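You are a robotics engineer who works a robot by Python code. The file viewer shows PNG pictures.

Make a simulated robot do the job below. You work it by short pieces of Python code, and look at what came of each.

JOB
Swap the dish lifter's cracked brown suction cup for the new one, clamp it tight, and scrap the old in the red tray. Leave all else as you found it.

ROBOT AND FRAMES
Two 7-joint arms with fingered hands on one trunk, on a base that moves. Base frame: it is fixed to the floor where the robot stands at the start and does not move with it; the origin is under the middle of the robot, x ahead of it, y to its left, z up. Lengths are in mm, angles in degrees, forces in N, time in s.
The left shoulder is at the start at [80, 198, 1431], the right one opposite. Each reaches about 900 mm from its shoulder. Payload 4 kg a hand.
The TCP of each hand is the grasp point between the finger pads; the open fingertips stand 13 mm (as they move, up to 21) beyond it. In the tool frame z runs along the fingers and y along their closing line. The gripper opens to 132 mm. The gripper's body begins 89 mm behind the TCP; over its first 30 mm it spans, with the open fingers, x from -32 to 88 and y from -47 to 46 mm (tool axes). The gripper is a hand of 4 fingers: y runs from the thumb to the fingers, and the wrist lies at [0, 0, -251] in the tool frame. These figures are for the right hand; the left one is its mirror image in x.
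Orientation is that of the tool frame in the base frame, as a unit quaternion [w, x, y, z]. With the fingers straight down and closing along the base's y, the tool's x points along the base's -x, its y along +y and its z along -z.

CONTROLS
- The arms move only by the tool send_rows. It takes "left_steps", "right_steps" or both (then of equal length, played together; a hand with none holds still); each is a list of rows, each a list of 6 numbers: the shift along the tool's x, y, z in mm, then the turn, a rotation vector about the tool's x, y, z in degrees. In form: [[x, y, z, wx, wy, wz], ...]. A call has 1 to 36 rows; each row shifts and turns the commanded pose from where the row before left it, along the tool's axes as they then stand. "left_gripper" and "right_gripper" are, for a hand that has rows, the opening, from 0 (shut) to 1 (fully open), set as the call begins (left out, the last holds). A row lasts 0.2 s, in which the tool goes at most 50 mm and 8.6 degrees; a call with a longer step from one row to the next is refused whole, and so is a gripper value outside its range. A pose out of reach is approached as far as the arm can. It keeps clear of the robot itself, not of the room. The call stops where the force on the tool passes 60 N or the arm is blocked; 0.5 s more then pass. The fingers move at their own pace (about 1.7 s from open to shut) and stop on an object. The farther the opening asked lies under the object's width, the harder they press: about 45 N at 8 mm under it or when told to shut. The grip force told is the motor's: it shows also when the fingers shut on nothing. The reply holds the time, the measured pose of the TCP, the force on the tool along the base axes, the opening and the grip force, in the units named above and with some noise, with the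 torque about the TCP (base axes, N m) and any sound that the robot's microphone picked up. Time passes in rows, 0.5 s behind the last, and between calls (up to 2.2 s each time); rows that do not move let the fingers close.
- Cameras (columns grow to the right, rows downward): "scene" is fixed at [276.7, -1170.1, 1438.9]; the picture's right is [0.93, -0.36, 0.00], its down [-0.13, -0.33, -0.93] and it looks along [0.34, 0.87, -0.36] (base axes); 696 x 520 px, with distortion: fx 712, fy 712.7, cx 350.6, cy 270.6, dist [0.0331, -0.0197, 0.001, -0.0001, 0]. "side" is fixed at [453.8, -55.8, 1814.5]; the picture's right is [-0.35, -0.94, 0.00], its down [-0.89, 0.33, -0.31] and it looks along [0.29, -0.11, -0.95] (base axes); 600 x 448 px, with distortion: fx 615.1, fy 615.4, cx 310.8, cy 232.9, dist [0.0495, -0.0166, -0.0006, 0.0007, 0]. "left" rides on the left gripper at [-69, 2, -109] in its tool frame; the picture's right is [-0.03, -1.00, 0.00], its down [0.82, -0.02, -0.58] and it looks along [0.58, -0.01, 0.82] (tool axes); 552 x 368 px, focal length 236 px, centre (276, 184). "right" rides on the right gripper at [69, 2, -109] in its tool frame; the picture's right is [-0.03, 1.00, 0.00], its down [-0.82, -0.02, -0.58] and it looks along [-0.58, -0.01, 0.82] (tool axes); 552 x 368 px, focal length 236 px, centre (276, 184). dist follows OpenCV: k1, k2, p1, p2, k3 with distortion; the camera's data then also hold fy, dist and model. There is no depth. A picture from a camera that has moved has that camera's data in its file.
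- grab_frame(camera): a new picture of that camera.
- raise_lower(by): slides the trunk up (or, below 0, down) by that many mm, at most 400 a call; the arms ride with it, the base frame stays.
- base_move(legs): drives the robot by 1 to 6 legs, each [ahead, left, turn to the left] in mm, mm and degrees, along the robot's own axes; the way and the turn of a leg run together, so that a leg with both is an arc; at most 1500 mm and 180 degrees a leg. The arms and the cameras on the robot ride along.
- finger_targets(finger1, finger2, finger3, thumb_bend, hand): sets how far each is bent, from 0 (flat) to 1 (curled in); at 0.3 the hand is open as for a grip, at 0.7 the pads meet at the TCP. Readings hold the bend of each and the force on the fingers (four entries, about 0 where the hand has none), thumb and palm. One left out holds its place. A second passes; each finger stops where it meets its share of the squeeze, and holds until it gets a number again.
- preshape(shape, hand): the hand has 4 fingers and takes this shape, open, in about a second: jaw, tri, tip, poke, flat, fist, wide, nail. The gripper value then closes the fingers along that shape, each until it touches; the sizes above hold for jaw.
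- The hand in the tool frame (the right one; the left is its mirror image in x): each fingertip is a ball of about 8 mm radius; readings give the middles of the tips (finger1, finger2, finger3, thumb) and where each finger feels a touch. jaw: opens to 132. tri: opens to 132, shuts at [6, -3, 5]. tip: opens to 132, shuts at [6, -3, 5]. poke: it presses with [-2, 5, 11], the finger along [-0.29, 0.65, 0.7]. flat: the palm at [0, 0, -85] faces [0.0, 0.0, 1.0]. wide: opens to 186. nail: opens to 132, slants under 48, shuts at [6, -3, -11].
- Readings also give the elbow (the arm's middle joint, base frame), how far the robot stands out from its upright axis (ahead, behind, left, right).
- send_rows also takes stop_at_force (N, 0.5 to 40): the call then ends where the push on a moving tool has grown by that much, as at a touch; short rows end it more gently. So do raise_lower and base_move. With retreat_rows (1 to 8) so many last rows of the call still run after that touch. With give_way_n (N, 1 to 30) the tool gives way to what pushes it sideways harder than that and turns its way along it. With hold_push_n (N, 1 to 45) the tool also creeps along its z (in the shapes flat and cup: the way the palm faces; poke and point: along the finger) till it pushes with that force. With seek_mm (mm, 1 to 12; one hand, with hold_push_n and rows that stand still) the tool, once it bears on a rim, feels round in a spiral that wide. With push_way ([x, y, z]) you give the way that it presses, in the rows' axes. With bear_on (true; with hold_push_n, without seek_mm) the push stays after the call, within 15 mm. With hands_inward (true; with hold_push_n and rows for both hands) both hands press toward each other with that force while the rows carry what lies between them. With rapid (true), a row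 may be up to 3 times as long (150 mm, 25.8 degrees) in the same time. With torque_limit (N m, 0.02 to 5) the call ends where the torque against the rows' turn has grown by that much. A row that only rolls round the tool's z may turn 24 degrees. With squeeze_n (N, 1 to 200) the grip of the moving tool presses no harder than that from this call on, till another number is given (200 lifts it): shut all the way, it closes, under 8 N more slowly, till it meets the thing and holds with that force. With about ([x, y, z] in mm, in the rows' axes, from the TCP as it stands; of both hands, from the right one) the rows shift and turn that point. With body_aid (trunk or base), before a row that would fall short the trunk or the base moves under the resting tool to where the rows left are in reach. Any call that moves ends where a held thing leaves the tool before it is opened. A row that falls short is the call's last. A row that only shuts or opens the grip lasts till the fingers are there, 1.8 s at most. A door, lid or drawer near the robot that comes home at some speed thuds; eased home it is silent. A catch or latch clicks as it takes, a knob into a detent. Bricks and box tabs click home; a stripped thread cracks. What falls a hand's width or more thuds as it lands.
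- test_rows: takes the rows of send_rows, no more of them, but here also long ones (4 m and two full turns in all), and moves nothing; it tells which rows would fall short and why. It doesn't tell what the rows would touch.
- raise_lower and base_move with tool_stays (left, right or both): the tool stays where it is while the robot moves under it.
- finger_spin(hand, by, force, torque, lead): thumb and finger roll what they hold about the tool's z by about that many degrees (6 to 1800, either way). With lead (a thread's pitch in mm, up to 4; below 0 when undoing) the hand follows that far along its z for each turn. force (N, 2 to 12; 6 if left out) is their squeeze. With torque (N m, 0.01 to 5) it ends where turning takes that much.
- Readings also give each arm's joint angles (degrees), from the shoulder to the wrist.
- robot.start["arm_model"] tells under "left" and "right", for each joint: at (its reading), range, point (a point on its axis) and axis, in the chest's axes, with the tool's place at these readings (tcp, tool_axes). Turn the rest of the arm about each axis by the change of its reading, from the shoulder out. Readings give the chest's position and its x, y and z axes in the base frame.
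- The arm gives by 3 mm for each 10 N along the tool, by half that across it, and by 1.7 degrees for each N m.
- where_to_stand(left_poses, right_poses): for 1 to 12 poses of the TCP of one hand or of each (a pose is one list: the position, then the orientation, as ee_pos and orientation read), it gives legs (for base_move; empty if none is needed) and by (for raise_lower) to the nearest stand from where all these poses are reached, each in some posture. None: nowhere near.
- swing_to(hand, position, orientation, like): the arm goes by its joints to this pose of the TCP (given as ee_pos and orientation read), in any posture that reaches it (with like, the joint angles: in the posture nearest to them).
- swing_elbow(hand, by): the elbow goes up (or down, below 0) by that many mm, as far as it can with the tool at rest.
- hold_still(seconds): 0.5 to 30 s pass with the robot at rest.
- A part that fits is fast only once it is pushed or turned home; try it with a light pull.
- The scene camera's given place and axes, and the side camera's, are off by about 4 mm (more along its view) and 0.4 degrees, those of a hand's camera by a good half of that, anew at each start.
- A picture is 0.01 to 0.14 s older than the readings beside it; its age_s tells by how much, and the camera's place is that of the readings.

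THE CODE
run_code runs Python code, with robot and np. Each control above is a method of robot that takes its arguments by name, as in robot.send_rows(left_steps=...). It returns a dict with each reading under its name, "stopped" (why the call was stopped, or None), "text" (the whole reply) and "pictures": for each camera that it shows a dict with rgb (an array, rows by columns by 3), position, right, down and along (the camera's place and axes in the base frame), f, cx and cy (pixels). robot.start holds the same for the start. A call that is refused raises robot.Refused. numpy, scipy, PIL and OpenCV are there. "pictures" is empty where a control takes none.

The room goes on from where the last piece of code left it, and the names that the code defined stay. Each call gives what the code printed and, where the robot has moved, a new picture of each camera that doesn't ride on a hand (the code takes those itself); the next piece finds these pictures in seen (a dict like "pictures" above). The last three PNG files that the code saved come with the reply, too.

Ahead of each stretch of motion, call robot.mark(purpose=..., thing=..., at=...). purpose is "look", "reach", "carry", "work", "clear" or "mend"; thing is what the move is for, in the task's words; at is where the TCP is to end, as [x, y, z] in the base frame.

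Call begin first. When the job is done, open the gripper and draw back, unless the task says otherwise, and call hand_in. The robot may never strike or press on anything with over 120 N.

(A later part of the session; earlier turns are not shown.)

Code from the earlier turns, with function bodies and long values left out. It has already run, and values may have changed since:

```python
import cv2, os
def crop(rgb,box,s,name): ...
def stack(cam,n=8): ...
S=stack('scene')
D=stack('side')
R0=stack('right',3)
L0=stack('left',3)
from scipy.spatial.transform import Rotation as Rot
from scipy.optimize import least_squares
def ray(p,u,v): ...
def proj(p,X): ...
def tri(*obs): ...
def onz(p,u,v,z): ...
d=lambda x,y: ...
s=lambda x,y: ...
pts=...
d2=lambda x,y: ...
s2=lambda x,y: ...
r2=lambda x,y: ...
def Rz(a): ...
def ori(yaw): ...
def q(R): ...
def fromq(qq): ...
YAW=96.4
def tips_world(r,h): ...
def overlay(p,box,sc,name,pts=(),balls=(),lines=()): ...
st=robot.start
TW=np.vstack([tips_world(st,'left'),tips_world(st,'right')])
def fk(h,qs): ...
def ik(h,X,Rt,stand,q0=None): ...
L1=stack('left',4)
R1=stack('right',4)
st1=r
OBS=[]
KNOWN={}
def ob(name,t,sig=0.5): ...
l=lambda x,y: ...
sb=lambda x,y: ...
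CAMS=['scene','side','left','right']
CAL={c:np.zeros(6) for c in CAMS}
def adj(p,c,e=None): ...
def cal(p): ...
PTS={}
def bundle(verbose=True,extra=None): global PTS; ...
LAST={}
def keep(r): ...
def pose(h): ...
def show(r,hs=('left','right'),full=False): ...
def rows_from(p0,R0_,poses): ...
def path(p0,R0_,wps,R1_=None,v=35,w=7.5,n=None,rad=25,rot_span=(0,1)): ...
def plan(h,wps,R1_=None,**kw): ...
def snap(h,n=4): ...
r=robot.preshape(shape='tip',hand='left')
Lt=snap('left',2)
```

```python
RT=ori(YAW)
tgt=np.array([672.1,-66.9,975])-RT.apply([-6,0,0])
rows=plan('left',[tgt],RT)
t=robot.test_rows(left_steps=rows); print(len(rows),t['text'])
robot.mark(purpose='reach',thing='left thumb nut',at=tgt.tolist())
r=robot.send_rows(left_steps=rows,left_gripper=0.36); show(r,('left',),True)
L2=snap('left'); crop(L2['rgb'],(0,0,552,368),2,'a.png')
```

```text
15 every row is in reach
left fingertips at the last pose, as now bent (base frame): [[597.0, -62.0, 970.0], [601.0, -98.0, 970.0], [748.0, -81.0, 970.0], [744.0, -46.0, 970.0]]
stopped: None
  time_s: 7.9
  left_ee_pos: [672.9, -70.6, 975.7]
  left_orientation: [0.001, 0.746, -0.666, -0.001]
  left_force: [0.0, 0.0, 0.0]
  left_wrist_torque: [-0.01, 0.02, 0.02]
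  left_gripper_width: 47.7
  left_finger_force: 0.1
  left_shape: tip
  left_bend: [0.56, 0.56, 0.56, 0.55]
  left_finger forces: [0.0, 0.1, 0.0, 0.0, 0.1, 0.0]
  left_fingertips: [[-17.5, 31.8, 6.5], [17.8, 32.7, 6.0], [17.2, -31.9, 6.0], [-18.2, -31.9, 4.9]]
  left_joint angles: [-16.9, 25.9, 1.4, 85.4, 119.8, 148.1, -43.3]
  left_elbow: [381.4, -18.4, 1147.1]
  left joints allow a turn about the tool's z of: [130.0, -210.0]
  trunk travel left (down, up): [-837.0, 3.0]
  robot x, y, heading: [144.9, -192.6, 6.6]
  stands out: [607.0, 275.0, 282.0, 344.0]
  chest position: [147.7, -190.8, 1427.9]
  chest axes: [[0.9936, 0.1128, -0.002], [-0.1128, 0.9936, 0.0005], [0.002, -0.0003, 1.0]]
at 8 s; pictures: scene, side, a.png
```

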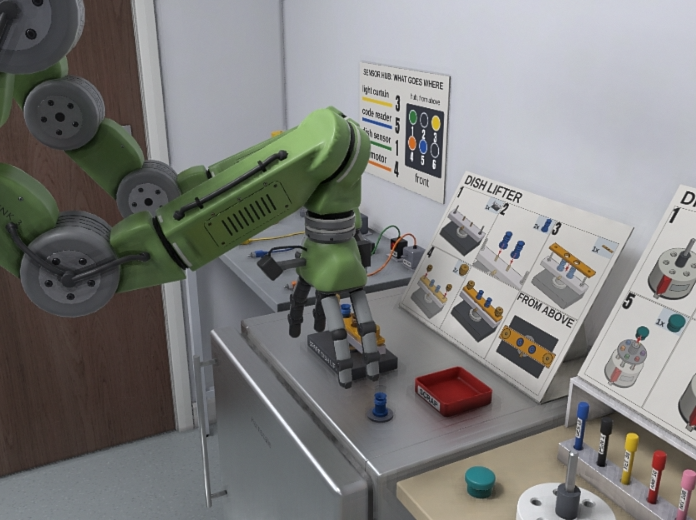

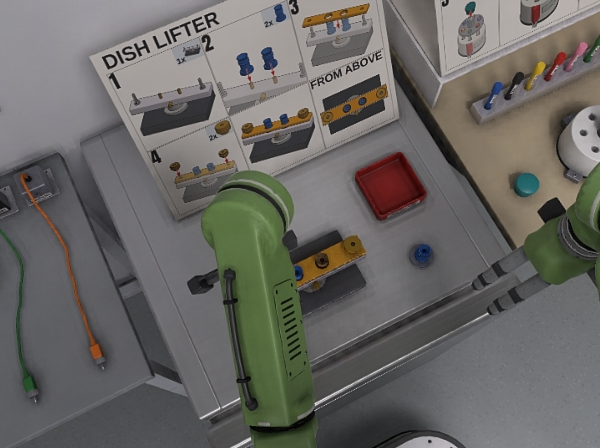

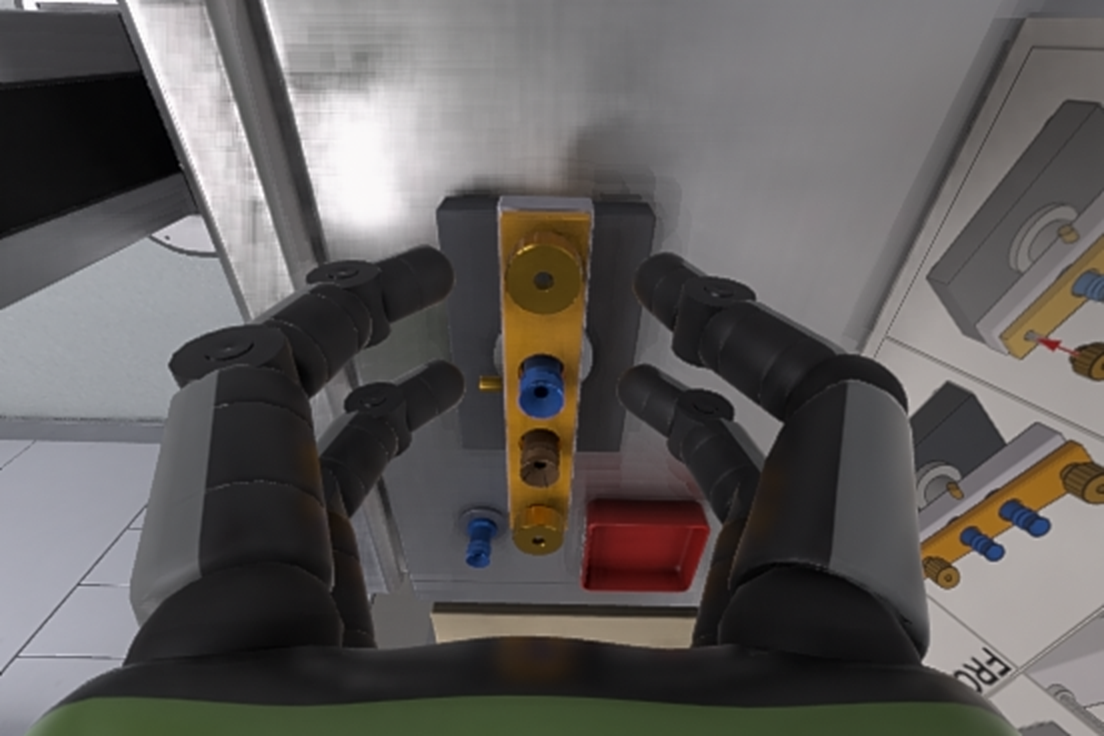

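```python
stL2=dict(LAST)
TW2=tips_world(LAST,'left')
crop(L2['rgb'],(230,90,310,190),10,'a.png')
crop(L2['rgb'],(220,190,320,290),10,'b.png')
overlay(L2,(170,100,380,230),6,'c.png',balls=[(X,8) for X in TW2],pts=[PTS[k] for k in('nutL','nutR','blue','brown')])
print({a:b for a,b in L2.items() if a!='rgb'})
```

```text
{'position': array([ 663.7,   -3.9, 1084.1]), 'right': array([ 0.99,  0.14, -0.  ]), 'down': array([ 0.12, -0.81,  0.58]), 'along': array([ 0.08, -0.57, -0.82]), 'f': 236.4, 'cx': 276.0, 'cy': 184.0, 'age_s': 0.085, 'cam': 'left'}
at 8 s; pictures: a.png, b.png, c.png
```

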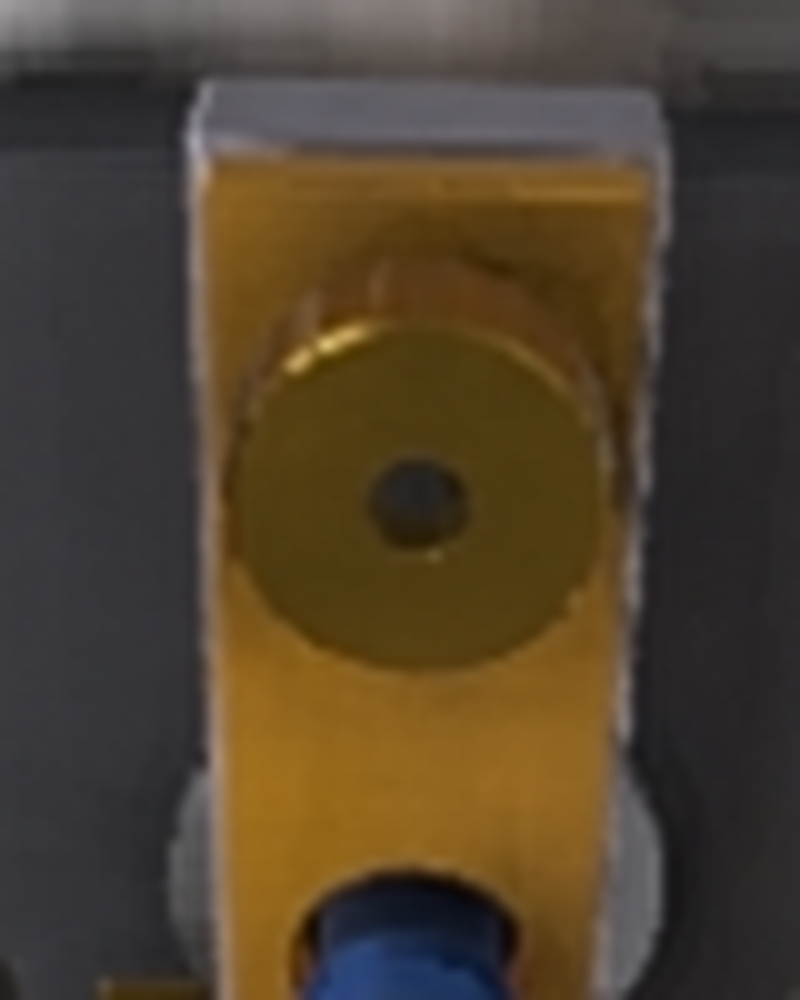

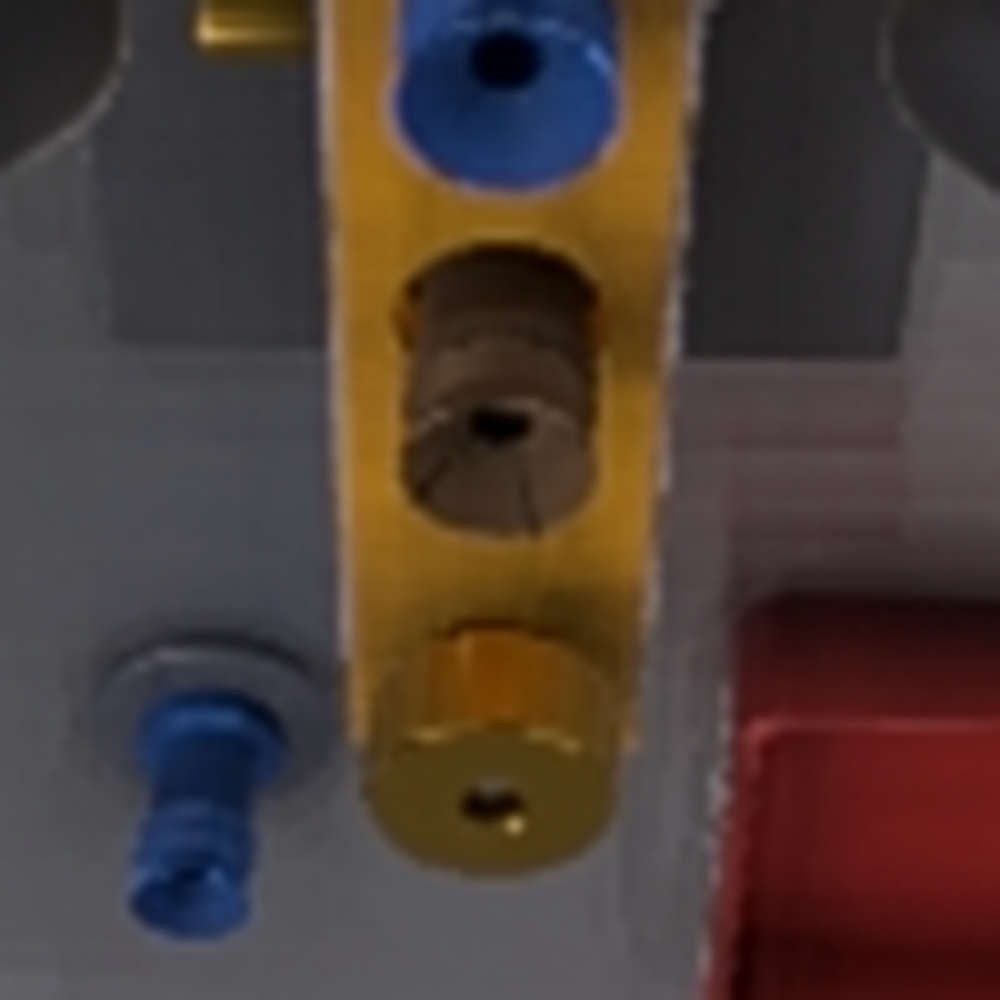

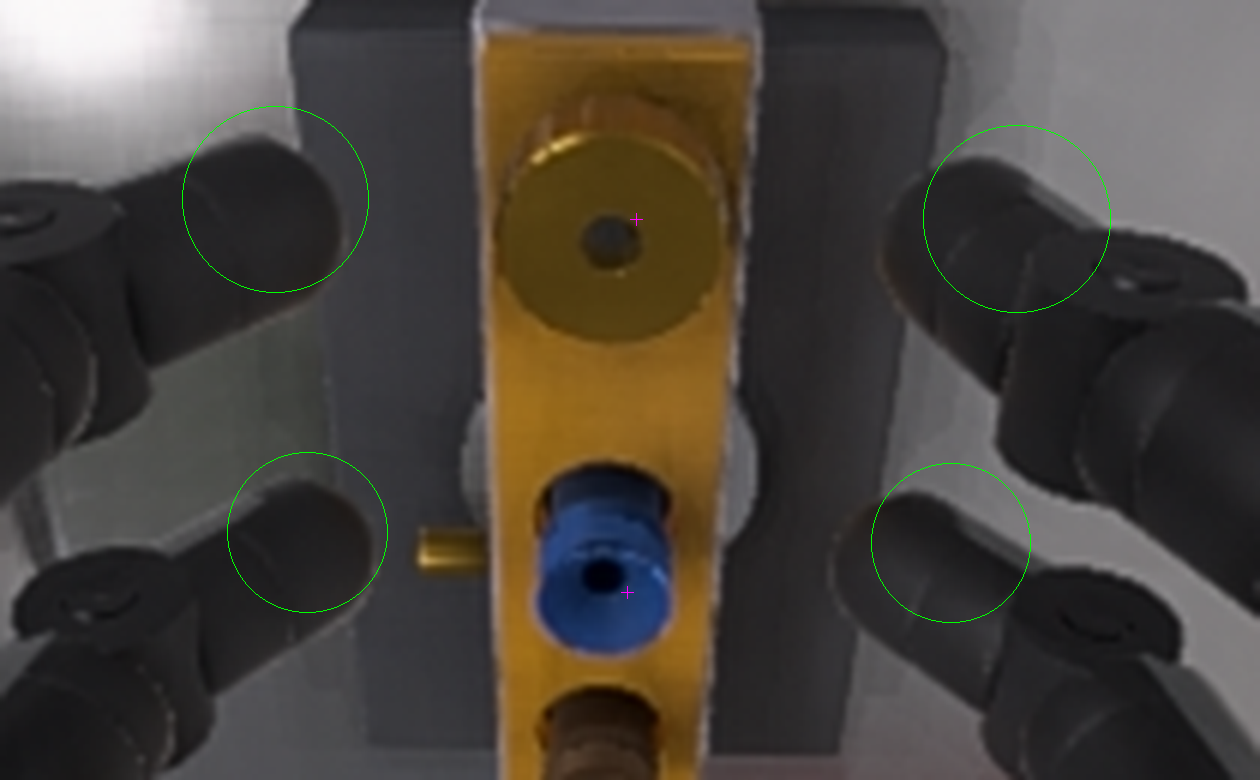

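```python
def track(pa,pb,u,v,hw=12):
    a=cv2.cvtColor(pa['rgb'],cv2.COLOR_RGB2GRAY);b=cv2.cvtColor(pb['rgb'],cv2.COLOR_RGB2GRAY)
    n,s_,e=cv2.calcOpticalFlowPyrLK(a,b,np.array([[[u-.5,v-.5]]],np.float32),None,winSize=(2*hw+1,2*hw+1),maxLevel=1)
    return n[0,0]+.5
for i,o in enumerate(OBS):
    if o[1] is L1:
        uv=track(L1,Lt,o[2],o[3]); OBS[i]=(o[0],Lt,uv[0],uv[1],o[4])
    if o[1] is R1: OBS[i]=o[:4]+(o[4]*2,)
a2=lambda x,y:(L2,230+x/10,90+y/10); b2=lambda x,y:(L2,220+x/10,190+y/10); c2=lambda x,y:(L2,170+x/6,100+y/6)
ob('nutL',a2(419,504),.3);ob('blue',b2(507,104),.4);ob('brown',b2(500,470),.4);ob('nutR',b2(492,803),.3);ob('new',b2(189,900),.5)
ob('barFL',a2(208,188),.7);ob('barBL',a2(648,196),.7)
KNOWN['m1']=np.array(LAST['left_ee_pos'])+pose('left')[1].apply([-18,0,5.5]);KNOWN['m2']=np.array(LAST['left_ee_pos'])+pose('left')[1].apply([18,0,5.5])
ob('m1',c2(612,229),1.2);ob('m2',c2(603,555),1.2)
def extra(P,C):
    ks=['nutL','nutR','blue','brown']; a,b=P['nutL'],P['nutR']; ax=(a-b)/np.linalg.norm(a-b); n=np.array([ax[1],-ax[0],0])
    return np.array([(a[2]-b[2])/.2,(P['blue'][2]-P['brown'][2])/.3,np.dot(P['blue']-a,n)/.3,np.dot(P['brown']-a,n)/.3,np.dot(P['blue']+P['brown']-a-b,ax)/.4,(P['barBL'][2]-P['barFL'][2])/.2,(P['barFL'][2]-P['barFR'][2])/.2])
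bundle(extra=extra)
c=cal(L2); zt=PTS['nutL'][2]
print('nut dia',np.linalg.norm(onz(c,*a2(230,495)[1:],zt)-onz(c,*a2(612,500)[1:],zt)),'hole',np.linalg.norm(onz(c,*a2(368,504)[1:],zt)-onz(c,*a2(470,504)[1:],zt)))
print('cup dia',np.linalg.norm(onz(c,*b2(394,100)[1:],zt)-onz(c,*b2(620,104)[1:],zt)),'bar hole',np.linalg.norm(onz(c,*b2(394,320)[1:],922)-onz(c,*b2(606,325)[1:],922)))
ax=PTS['nutL']-PTS['nutR'];print(np.linalg.norm(ax),np.degrees(np.arctan2(ax[1],ax[0])))
def circ(X,rad,z=None):
    t=np.linspace(0,2*np.pi,49); return np.stack([X[0]+rad*np.cos(t),X[1]+rad*np.sin(t),np.full_like(t,X[2] if z is None else z)],1)
ls=[circ(PTS[k],13,zt-dz) for k in('nutL','nutR') for dz in(0,14)]+[circ(PTS[k],7,zt-19) for k in('nutL','nutR')]
overlay(cal(S),(300,285,410,385),10,'a.png',lines=ls)
overlay(c,(230,90,310,290),6,'b.png',lines=ls)
```

```text
scene [ 1.82 -0.93  3.84 -0.01 -0.01 -0.05]
side [ 0.27 -0.78  2.21  0.22  0.05  0.14]
left [ 2.92 -1.3  -5.55 -0.03  0.07 -0.04]
right [ 2.01  0.11  0.54  0.03  0.17 -0.01]
barBL [686.  -50.3 921.5] [0.6 0.7 1.2]
barBR [ 705.3 -225.1  922.4] [1.2 1.3 1.7]
barFL [655.1 -54.  921.5] [0.6 0.6 1.1]
barFR [ 674.  -228.1  921.5] [1.1 1.1 1.1]
baseBR [ 737.2 -206.8  875.5] [1.2 1.4 1.8]
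baseFL [622.8 -70.9 873. ] [1.1 1.3 1.9]
baseFR [ 639.5 -218.5  874.6] [1.1 1.2 1.5]
blue [ 678.  -117.6  942.2] [0.4 0.5 0.8]
brown [ 682.8 -159.6  942.2] [0.4 0.6 0.8]
disc [ 655.3 -322.8  853.6] [0.9 1.1 1.3]
new [ 655.8 -322.8  884.5] [0.7 1.  1. ]
nutL [672.2 -66.9 941. ] [0.4 0.4 0.8]
nutR [ 688.5 -210.4  941.1] [0.5 0.8 0.8]
trayBL [ 816.7 -271.5  875.2] [1.7 1.7 2.1]
trayBR [ 827.3 -356.6  875.1] [1.7 1.7 2.1]
trayFL [ 734.2 -281.2  874.3] [1.5 1.6 2. ]
trayFR [ 743.2 -365.8  875.7] [1.7 1.6 2. ]
big [] rms 0.36372837513069545
nut dia 25.658414025253077 hole 6.863416234577013
cup dia 18.059507961140916 bar hole 20.559888576620725
144.3975566422644 96.44436026593989
at 8 s; pictures: a.png, b.png
```

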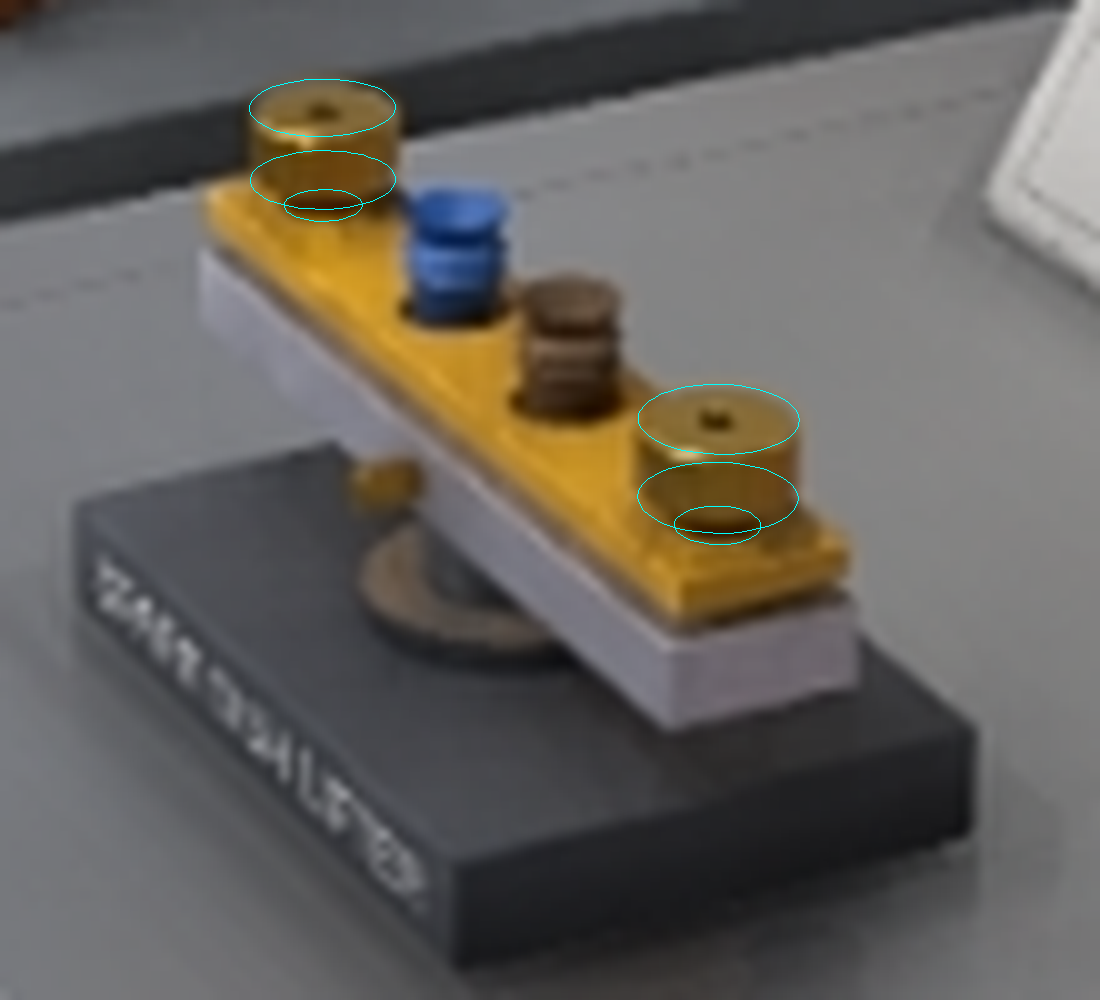

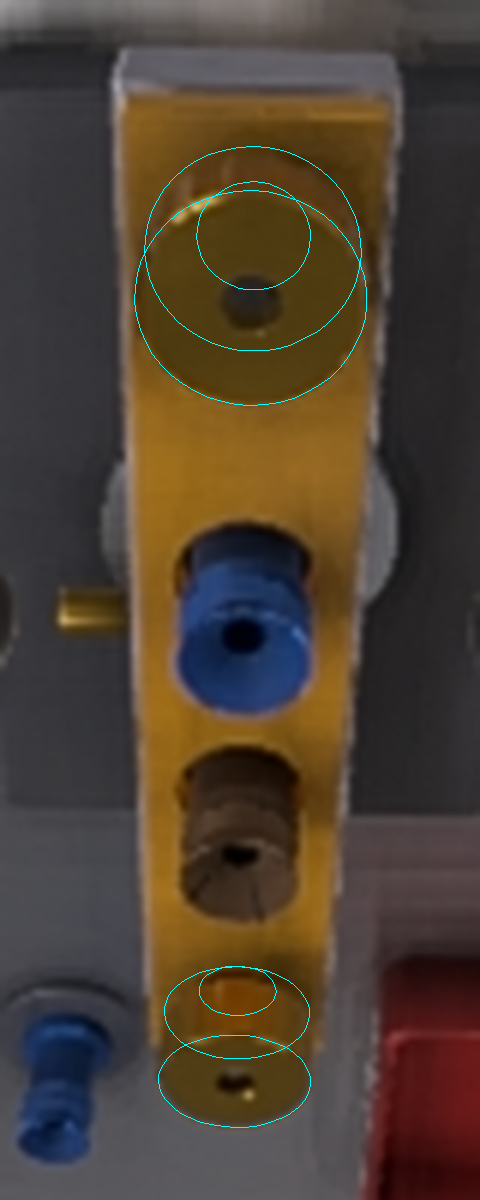

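```python
NL=PTS['nutL'].copy(); NR=PTS['nutR'].copy()
tgt=np.array([NL[0],NL[1],940.5])
rows=plan('left',[tgt+[0,0,20],tgt],RT,n=6,rad=8)
robot.mark(purpose='reach',thing='left thumb nut',at=tgt.tolist())
r=robot.send_rows(left_steps=rows,left_gripper=0.16,stop_at_force=6); show(r,('left',))
L3=snap('left'); stL3=dict(LAST)
overlay(cal(L3),(190,100,360,230),7,'a.png',balls=[(X,8) for X in tips_world(LAST,'left')],lines=[circ(NL,13)])
print(onz(cal(L3),*proj(cal(L3),NL),941))
```

```text
stopped: None
  time_s: 9.9
  left_ee_pos: [672.3, -68.2, 940.2]
  left_orientation: [0.001, 0.746, -0.666, 0.001]
  left_force: [0.2, 0.0, 0.2]
  left_wrist_torque: [0.01, 0.02, -0.02]
  left_gripper_width: 20.5
  left_finger_force: 0.0
  left_finger forces: [0.0, 0.0, 0.1, 0.0, 0.0, 0.0]
  left_fingertips: [[-17.9, 18.0, 5.4], [17.7, 18.4, 4.8], [18.4, -17.8, 4.9], [-18.1, -17.7, 5.2]]
  left_joint angles: [-16.5, 25.9, -2.3, 83.5, 128.9, 136.2, -34.6]
  left joints allow a turn about the tool's z of: [140.0, -200.0]
[672.26 -66.9  941.  ]
at 10 s; pictures: scene, side, a.png
```

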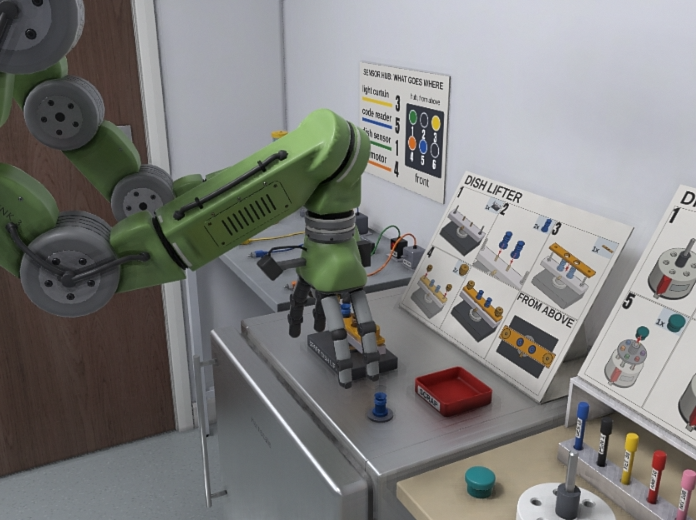

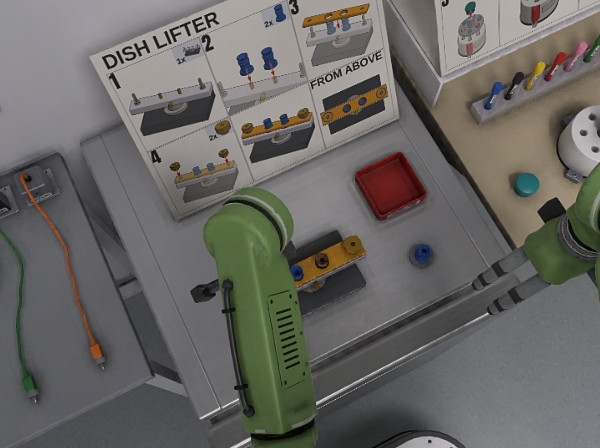

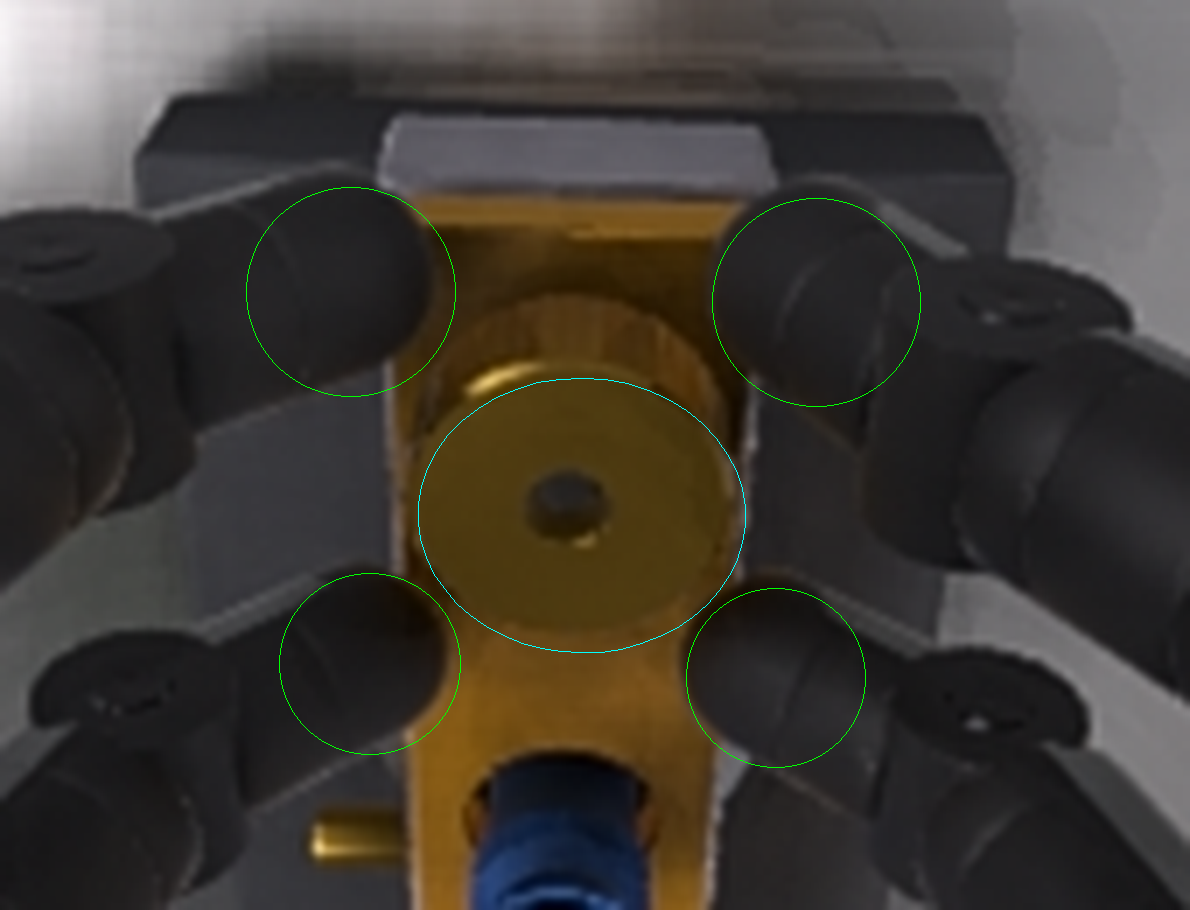

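```python
for i in range(4):
    r=robot.grab_frame(camera='left'); p=r['pictures']['left']; print(r.keys(),p['position'],np.round(p['right']*100,2),p['age_s'])
for pic,stt in((L0,st),(L2,stL2),(L3,stL3)):
    R=fromq(stt['left_orientation']); print(R.inv().apply(pic['position']-np.array(stt['left_ee_pos'])), R.inv().apply(pic['right'])*100,R.inv().apply(pic['along'])*100)
R=fromq(st['right_orientation']); print(R.inv().apply(R0['position']-np.array(st['right_ee_pos'])), R.inv().apply(R0['right'])*100,R.inv().apply(R0['along'])*100)
print(robot.test_rows(left_steps=[[0,0,0,0,0,0]])['text'])
print([k for k in LAST])
```

```text
dict_keys(['stopped', 'text', 'taken', 'pictures']) [ 661.4    0.  1047.5] [99.04 13.85 -0.01] 0.076
dict_keys(['stopped', 'text', 'taken', 'pictures']) [ 661.4    0.  1047.5] [99.04 13.85 -0.01] 0.076
dict_keys(['stopped', 'text', 'taken', 'pictures']) [ 661.4    0.  1047.5] [99.04 13.85 -0.01] 0.076
dict_keys(['stopped', 'text', 'taken', 'pictures']) [ 661.4    0.  1047.5] [99.04 13.85 -0.01] 0.076
[ -69.     1.6 -109.2] [ -2.68 -99.97   0.01] [57.77 -1.53 81.61]
[ -67.33    1.91 -108.38] [ -2.73 -99.97   0.16] [57.63 -1.43 81.72]
[ -68.69    3.14 -107.49] [ -2.57 -99.97  -0.01] [57.63 -1.5  81.72]
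[  68.8     3.52 -109.09] [-2.46 99.97  0.24] [-57.66  -1.6   81.69]
every row is in reach
left fingertips at the last pose, as now bent (base frame): [[652.0, -52.0, 935.0], [656.0, -88.0, 935.0], [691.0, -84.0, 935.0], [687.0, -48.0, 935.0]]
['stopped', 'time_s', 'left_ee_pos', 'left_orientation', 'left_force', 'left_wrist_torque', 'left_gripper_width', 'left_finger_force', 'left_shape', 'left_bend', 'left_finger forces', 'left_fingertips', 'left_joint angles', 'left_elbow', 'right_ee_pos', 'right_orientation', 'right_force', 'right_wrist_torque', 'right_gripper_width', 'right_finger_force', 'right_shape', 'right_bend', 'right_finger forces', 'right_fingertips', 'right_joint angles', 'right_elbow', 'trunk travel left (down, up)', 'robot x, y, heading', 'stands out', 'chest position', 'chest axes', "left joints allow a turn about the tool's z of"]
at 10 s; pictures: scene, side
```

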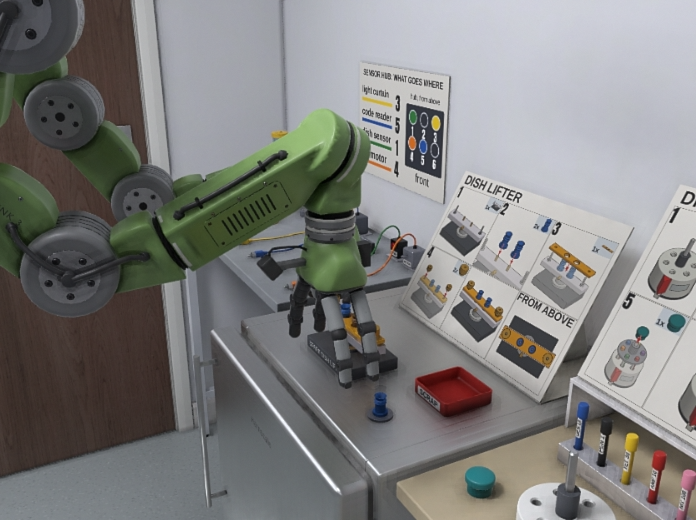

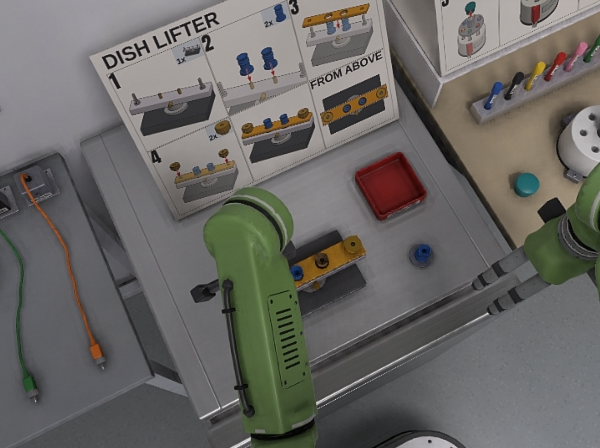

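```python
Z=[0,0,0,0,0,0]
robot.mark(purpose='work',thing='left thumb nut',at=[672.2,-66.9,940.5])
r=robot.send_rows(left_steps=[Z]*3,left_gripper=0,squeeze_n=15); show(r,('left',))
L4=snap('left'); crop(L4['rgb'],(190,100,360,230),7,'a.png')
```

```text
stopped: None
  time_s: 11.6
  left_ee_pos: [671.7, -67.7, 940.8]
  left_orientation: [0.001, 0.746, -0.666, 0.001]
  left_force: [0.4, 1.9, 0.0]
  left_mean force: [0.4, 1.0, 0.14]
  left_wrist_torque: [0.01, 0.01, 0.01]
  left_gripper_width: 0.1
  left_finger_force: 11.3
  left_finger forces: [0.1, 0.0, 0.0, 0.1, 0.0, 0.1]
  left_fingertips: [[-17.6, 6.8, 5.6], [19.1, 6.9, 5.7], [18.2, -6.3, 5.9], [-19.2, -4.3, 5.3]]
  left_joint angles: [-16.5, 25.8, -2.3, 83.6, 128.9, 136.2, -34.6]
  left joints allow a turn about the tool's z of: [140.0, -200.0]
at 12 s; pictures: scene, side, a.png
```

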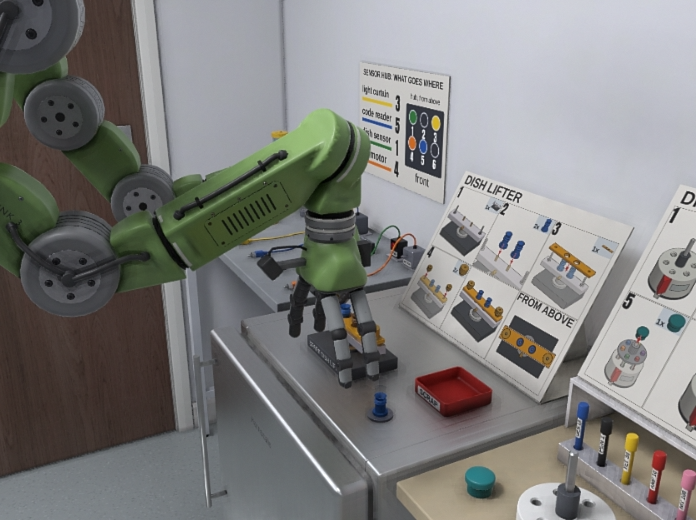

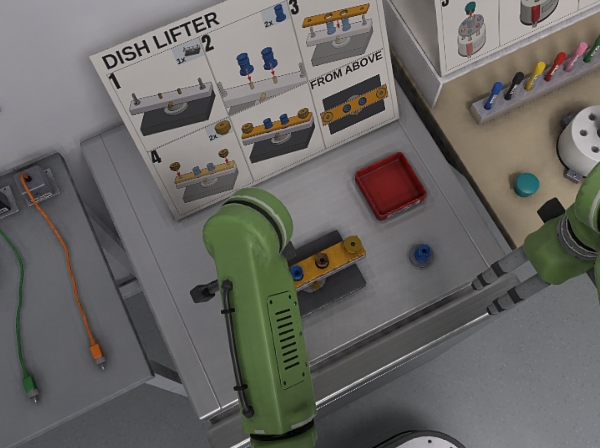

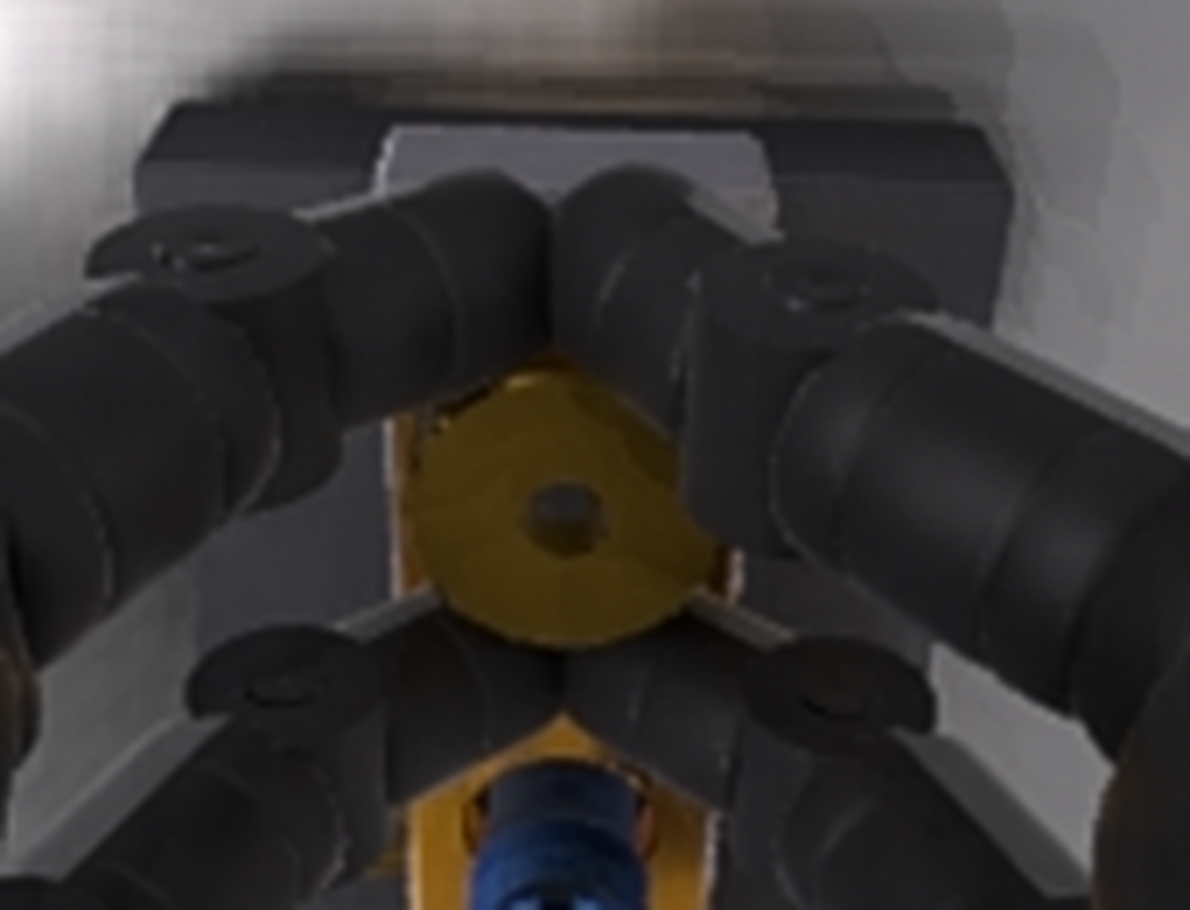

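```python
BL=PTS['blue'].copy(); BR=PTS['brown'].copy()
def finger_pts(p,R,yA,yB,h='left'):
    # A: pair on the camera's side, B: the other pair
    sx=-1 if h=='left' else 1; out=[]
    for x,y in ((18*sx,yA),(-18*sx,yB)):
        for sy in(1,-1):
            for t in np.linspace(0,30,11): out.append(p+R.apply([x,sy*(y+t*np.sin(.6)),5.3-t*np.cos(.6)]))
    return np.array(out)
def clear(Pf,C,rad,top):
    dr=np.hypot(Pf[:,0]-C[0],Pf[:,1]-C[1])-rad; dz=Pf[:,2]-top
    return float((np.where((dr>0)&(dz>0),np.hypot(dr,dz),np.maximum(dr,dz))-8).min())
for th in (-130,-120,-110,-100,-90,-45,0):
    R=ori(YAW+th); p=np.array([NL[0],NL[1],940.5])-R.apply([18,0,0])
    print(th,'open',round(clear(finger_pts(p,R,25,25),BL,9,942.2),1),'shut',round(clear(finger_pts(p,R,7,20),BL,9,942.2),1))
def orbit(N,z,th,off): R=ori(YAW+th); return (np.array([N[0],N[1],z])-R.apply([off,0,0]),R)
CMD={'left':(np.array([NL[0],NL[1],940.5])+RT.apply([0.8,0,0]),RT)}
seq=[(0,-0.8)]*3+[(0,3),(-3,9),(-9,15),(-17,18)]+[(-25.5-8.45*i,18) for i in range(10)]+[(-105,18)]
ps=[orbit(NL,940.5,th,off) for th,off in seq]
print([round(min(clear(finger_pts(p,R,25,25),BL,9,942.2),clear(finger_pts(p,R,25,25),NL,13,941)),1) for p,R in ps])
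rows=rows_from(*CMD['left'],ps); print(robot.test_rows(left_steps=rows)['text'])
try: print(robot.test_rows(left_steps=[[0,0,0,0,0,-21]]*5,about=[18,0,0])['text'])
except Exception as e: print(repr(e))
```

```text
-130 open -7.3 shut 7.3
-120 open -0.2 shut 13.1
-110 open 6.7 shut 9.8
-100 open 3.4 shut 7.2
-90 open 2.1 shut 6.2
-45 open 19.5 shut 20.4
0 open 39.8 shut 37.8
[9.3, 9.3, 9.3, 8.2, 5.6, 4.2, 4.0, 4.0, 4.0, 4.0, 4.0, 4.0, 4.0, 4.0, 2.5, 2.2, 3.8, 4.0]
every row is in reach
left fingertips at the last pose, as now bent (base frame): [[708.0, -66.0, 935.0], [672.0, -61.0, 934.0], [670.0, -73.0, 934.0], [707.0, -77.0, 935.0]]
every row is in reach
left fingertips at the last pose, as now bent (base frame): [[643.0, -106.0, 935.0], [676.0, -92.0, 934.0], [671.0, -80.0, 934.0], [638.0, -96.0, 935.0]]
at 12 s; pictures: scene, side
```

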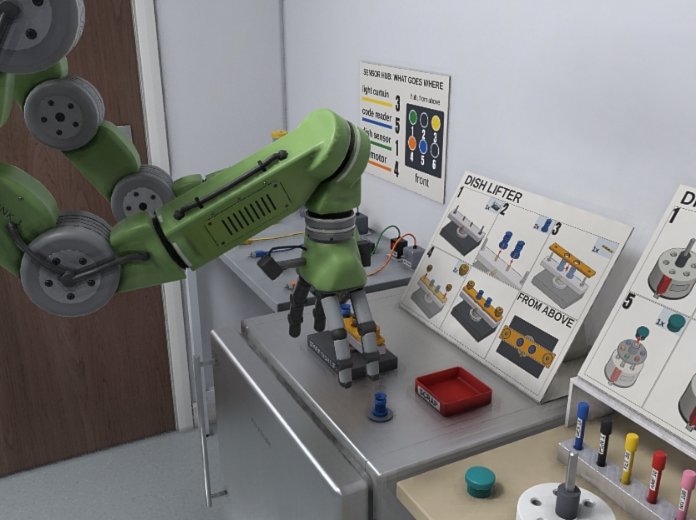

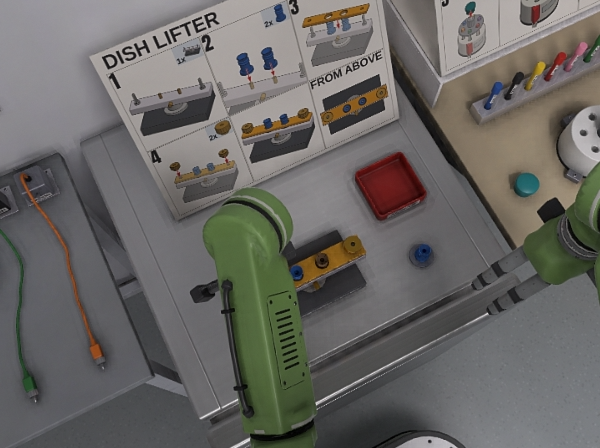

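```python
def send(h,ps,g=None,quiet=False,**kw):
    rows=rows_from(*CMD[h],ps); a={h+'_steps':rows}
    if g is not None: a[h+'_gripper']=g
    r=robot.send_rows(**a,**kw); CMD[h]=(np.array(ps[-1][0],float),ps[-1][1])
    if quiet: keep(r)
    else: show(r,(h,))
    return r
robot.mark(purpose='mend',thing='left thumb nut',at=ps[-1][0].tolist())
r=send('left',ps,g=0.24,squeeze_n=200)
print(CMD['left'][0])
L5=snap('left'); overlay(cal(L5),(170,100,380,260),6,'a.png',balls=[(X,7) for X in tips_world(LAST,'left')],lines=[circ(NL,13)])
```

```text
stopped: None
  time_s: 16.2
  left_ee_pos: [688.7, -69.6, 939.4]
  left_orientation: [0.0, 0.076, 0.997, 0.002]
  left_force: [-0.2, -0.2, -0.4]
  left_wrist_torque: [0.0, -0.02, 0.05]
  left_gripper_width: 32.1
  left_finger_force: 0.1
  left_finger forces: [0.1, 0.1, 0.1, 0.1, 0.0, 0.0]
  left_fingertips: [[-18.4, 24.2, 5.0], [17.7, 23.9, 4.8], [18.0, -23.4, 5.2], [-19.1, -23.9, 4.4]]
  left_joint angles: [-16.4, 25.8, 4.5, 74.5, 131.3, 132.3, -137.5]
  left joints allow a turn about the tool's z of: [30.0, -310.0]
[690.05 -69.57 940.5 ]
at 16 s; pictures: scene, side, a.png
```

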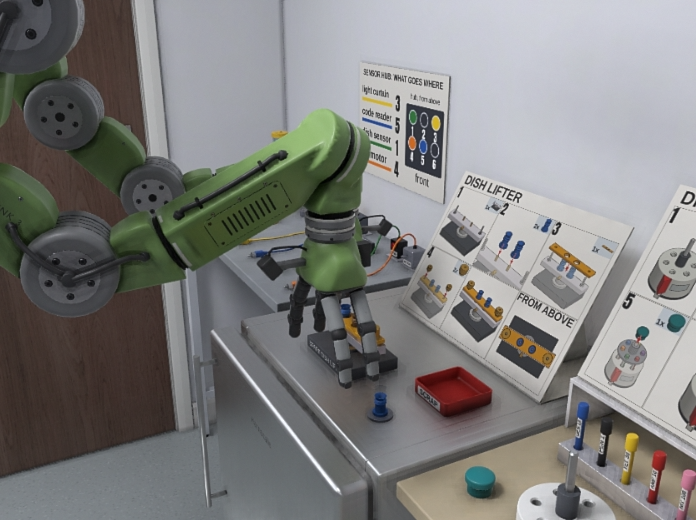

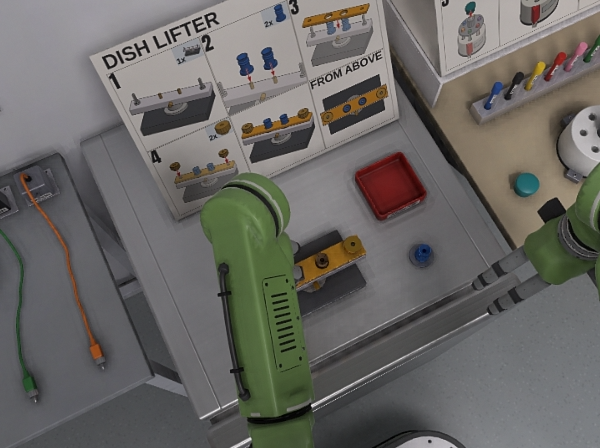

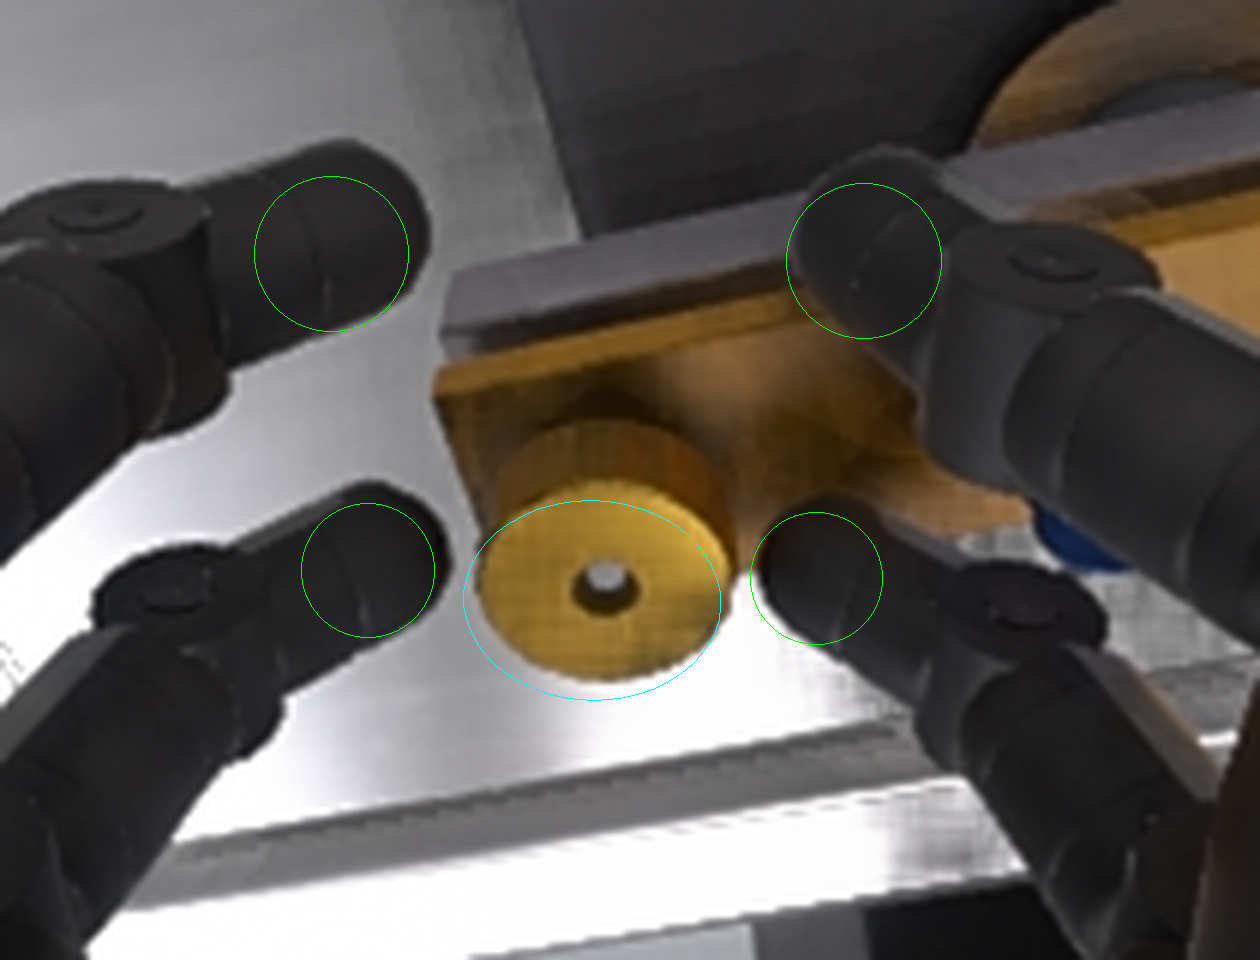

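```python
robot.mark(purpose='work',thing='left thumb nut',at=CMD['left'][0].tolist())
r=send('left',[CMD['left']]*3,g=0,squeeze_n=30)
L6=snap('left'); crop(L6['rgb'],(170,100,380,260),6,'a.png')
```

```text
stopped: None
  time_s: 21.8
  left_ee_pos: [690.0, -69.0, 939.9]
  left_orientation: [0.0, 0.076, 0.997, 0.001]
  left_force: [-0.1, 0.1, -3.3]
  left_mean force: [-0.05, 0.05, -1.92]
  left_wrist_torque: [0.03, -0.06, -0.08]
  left_gripper_width: 7.7
  left_finger_force: 30.2
  left_finger forces: [0.0, 25.5, 25.5, 0.1, 0.1, 0.1]
  left_fingertips: [[-18.0, 3.6, 4.0], [17.1, 15.2, 3.6], [17.9, -18.5, 4.4], [-17.6, -4.8, 2.6]]
  left_touch: [-, [19.1, 11.3, 3.0], [18.6, -13.3, 3.4], -]
  left_joint angles: [-16.4, 25.7, 4.5, 74.6, 131.4, 132.1, -137.2]
  left joints allow a turn about the tool's z of: [30.0, -310.0]
at 22 s; pictures: scene, side, a.png
```

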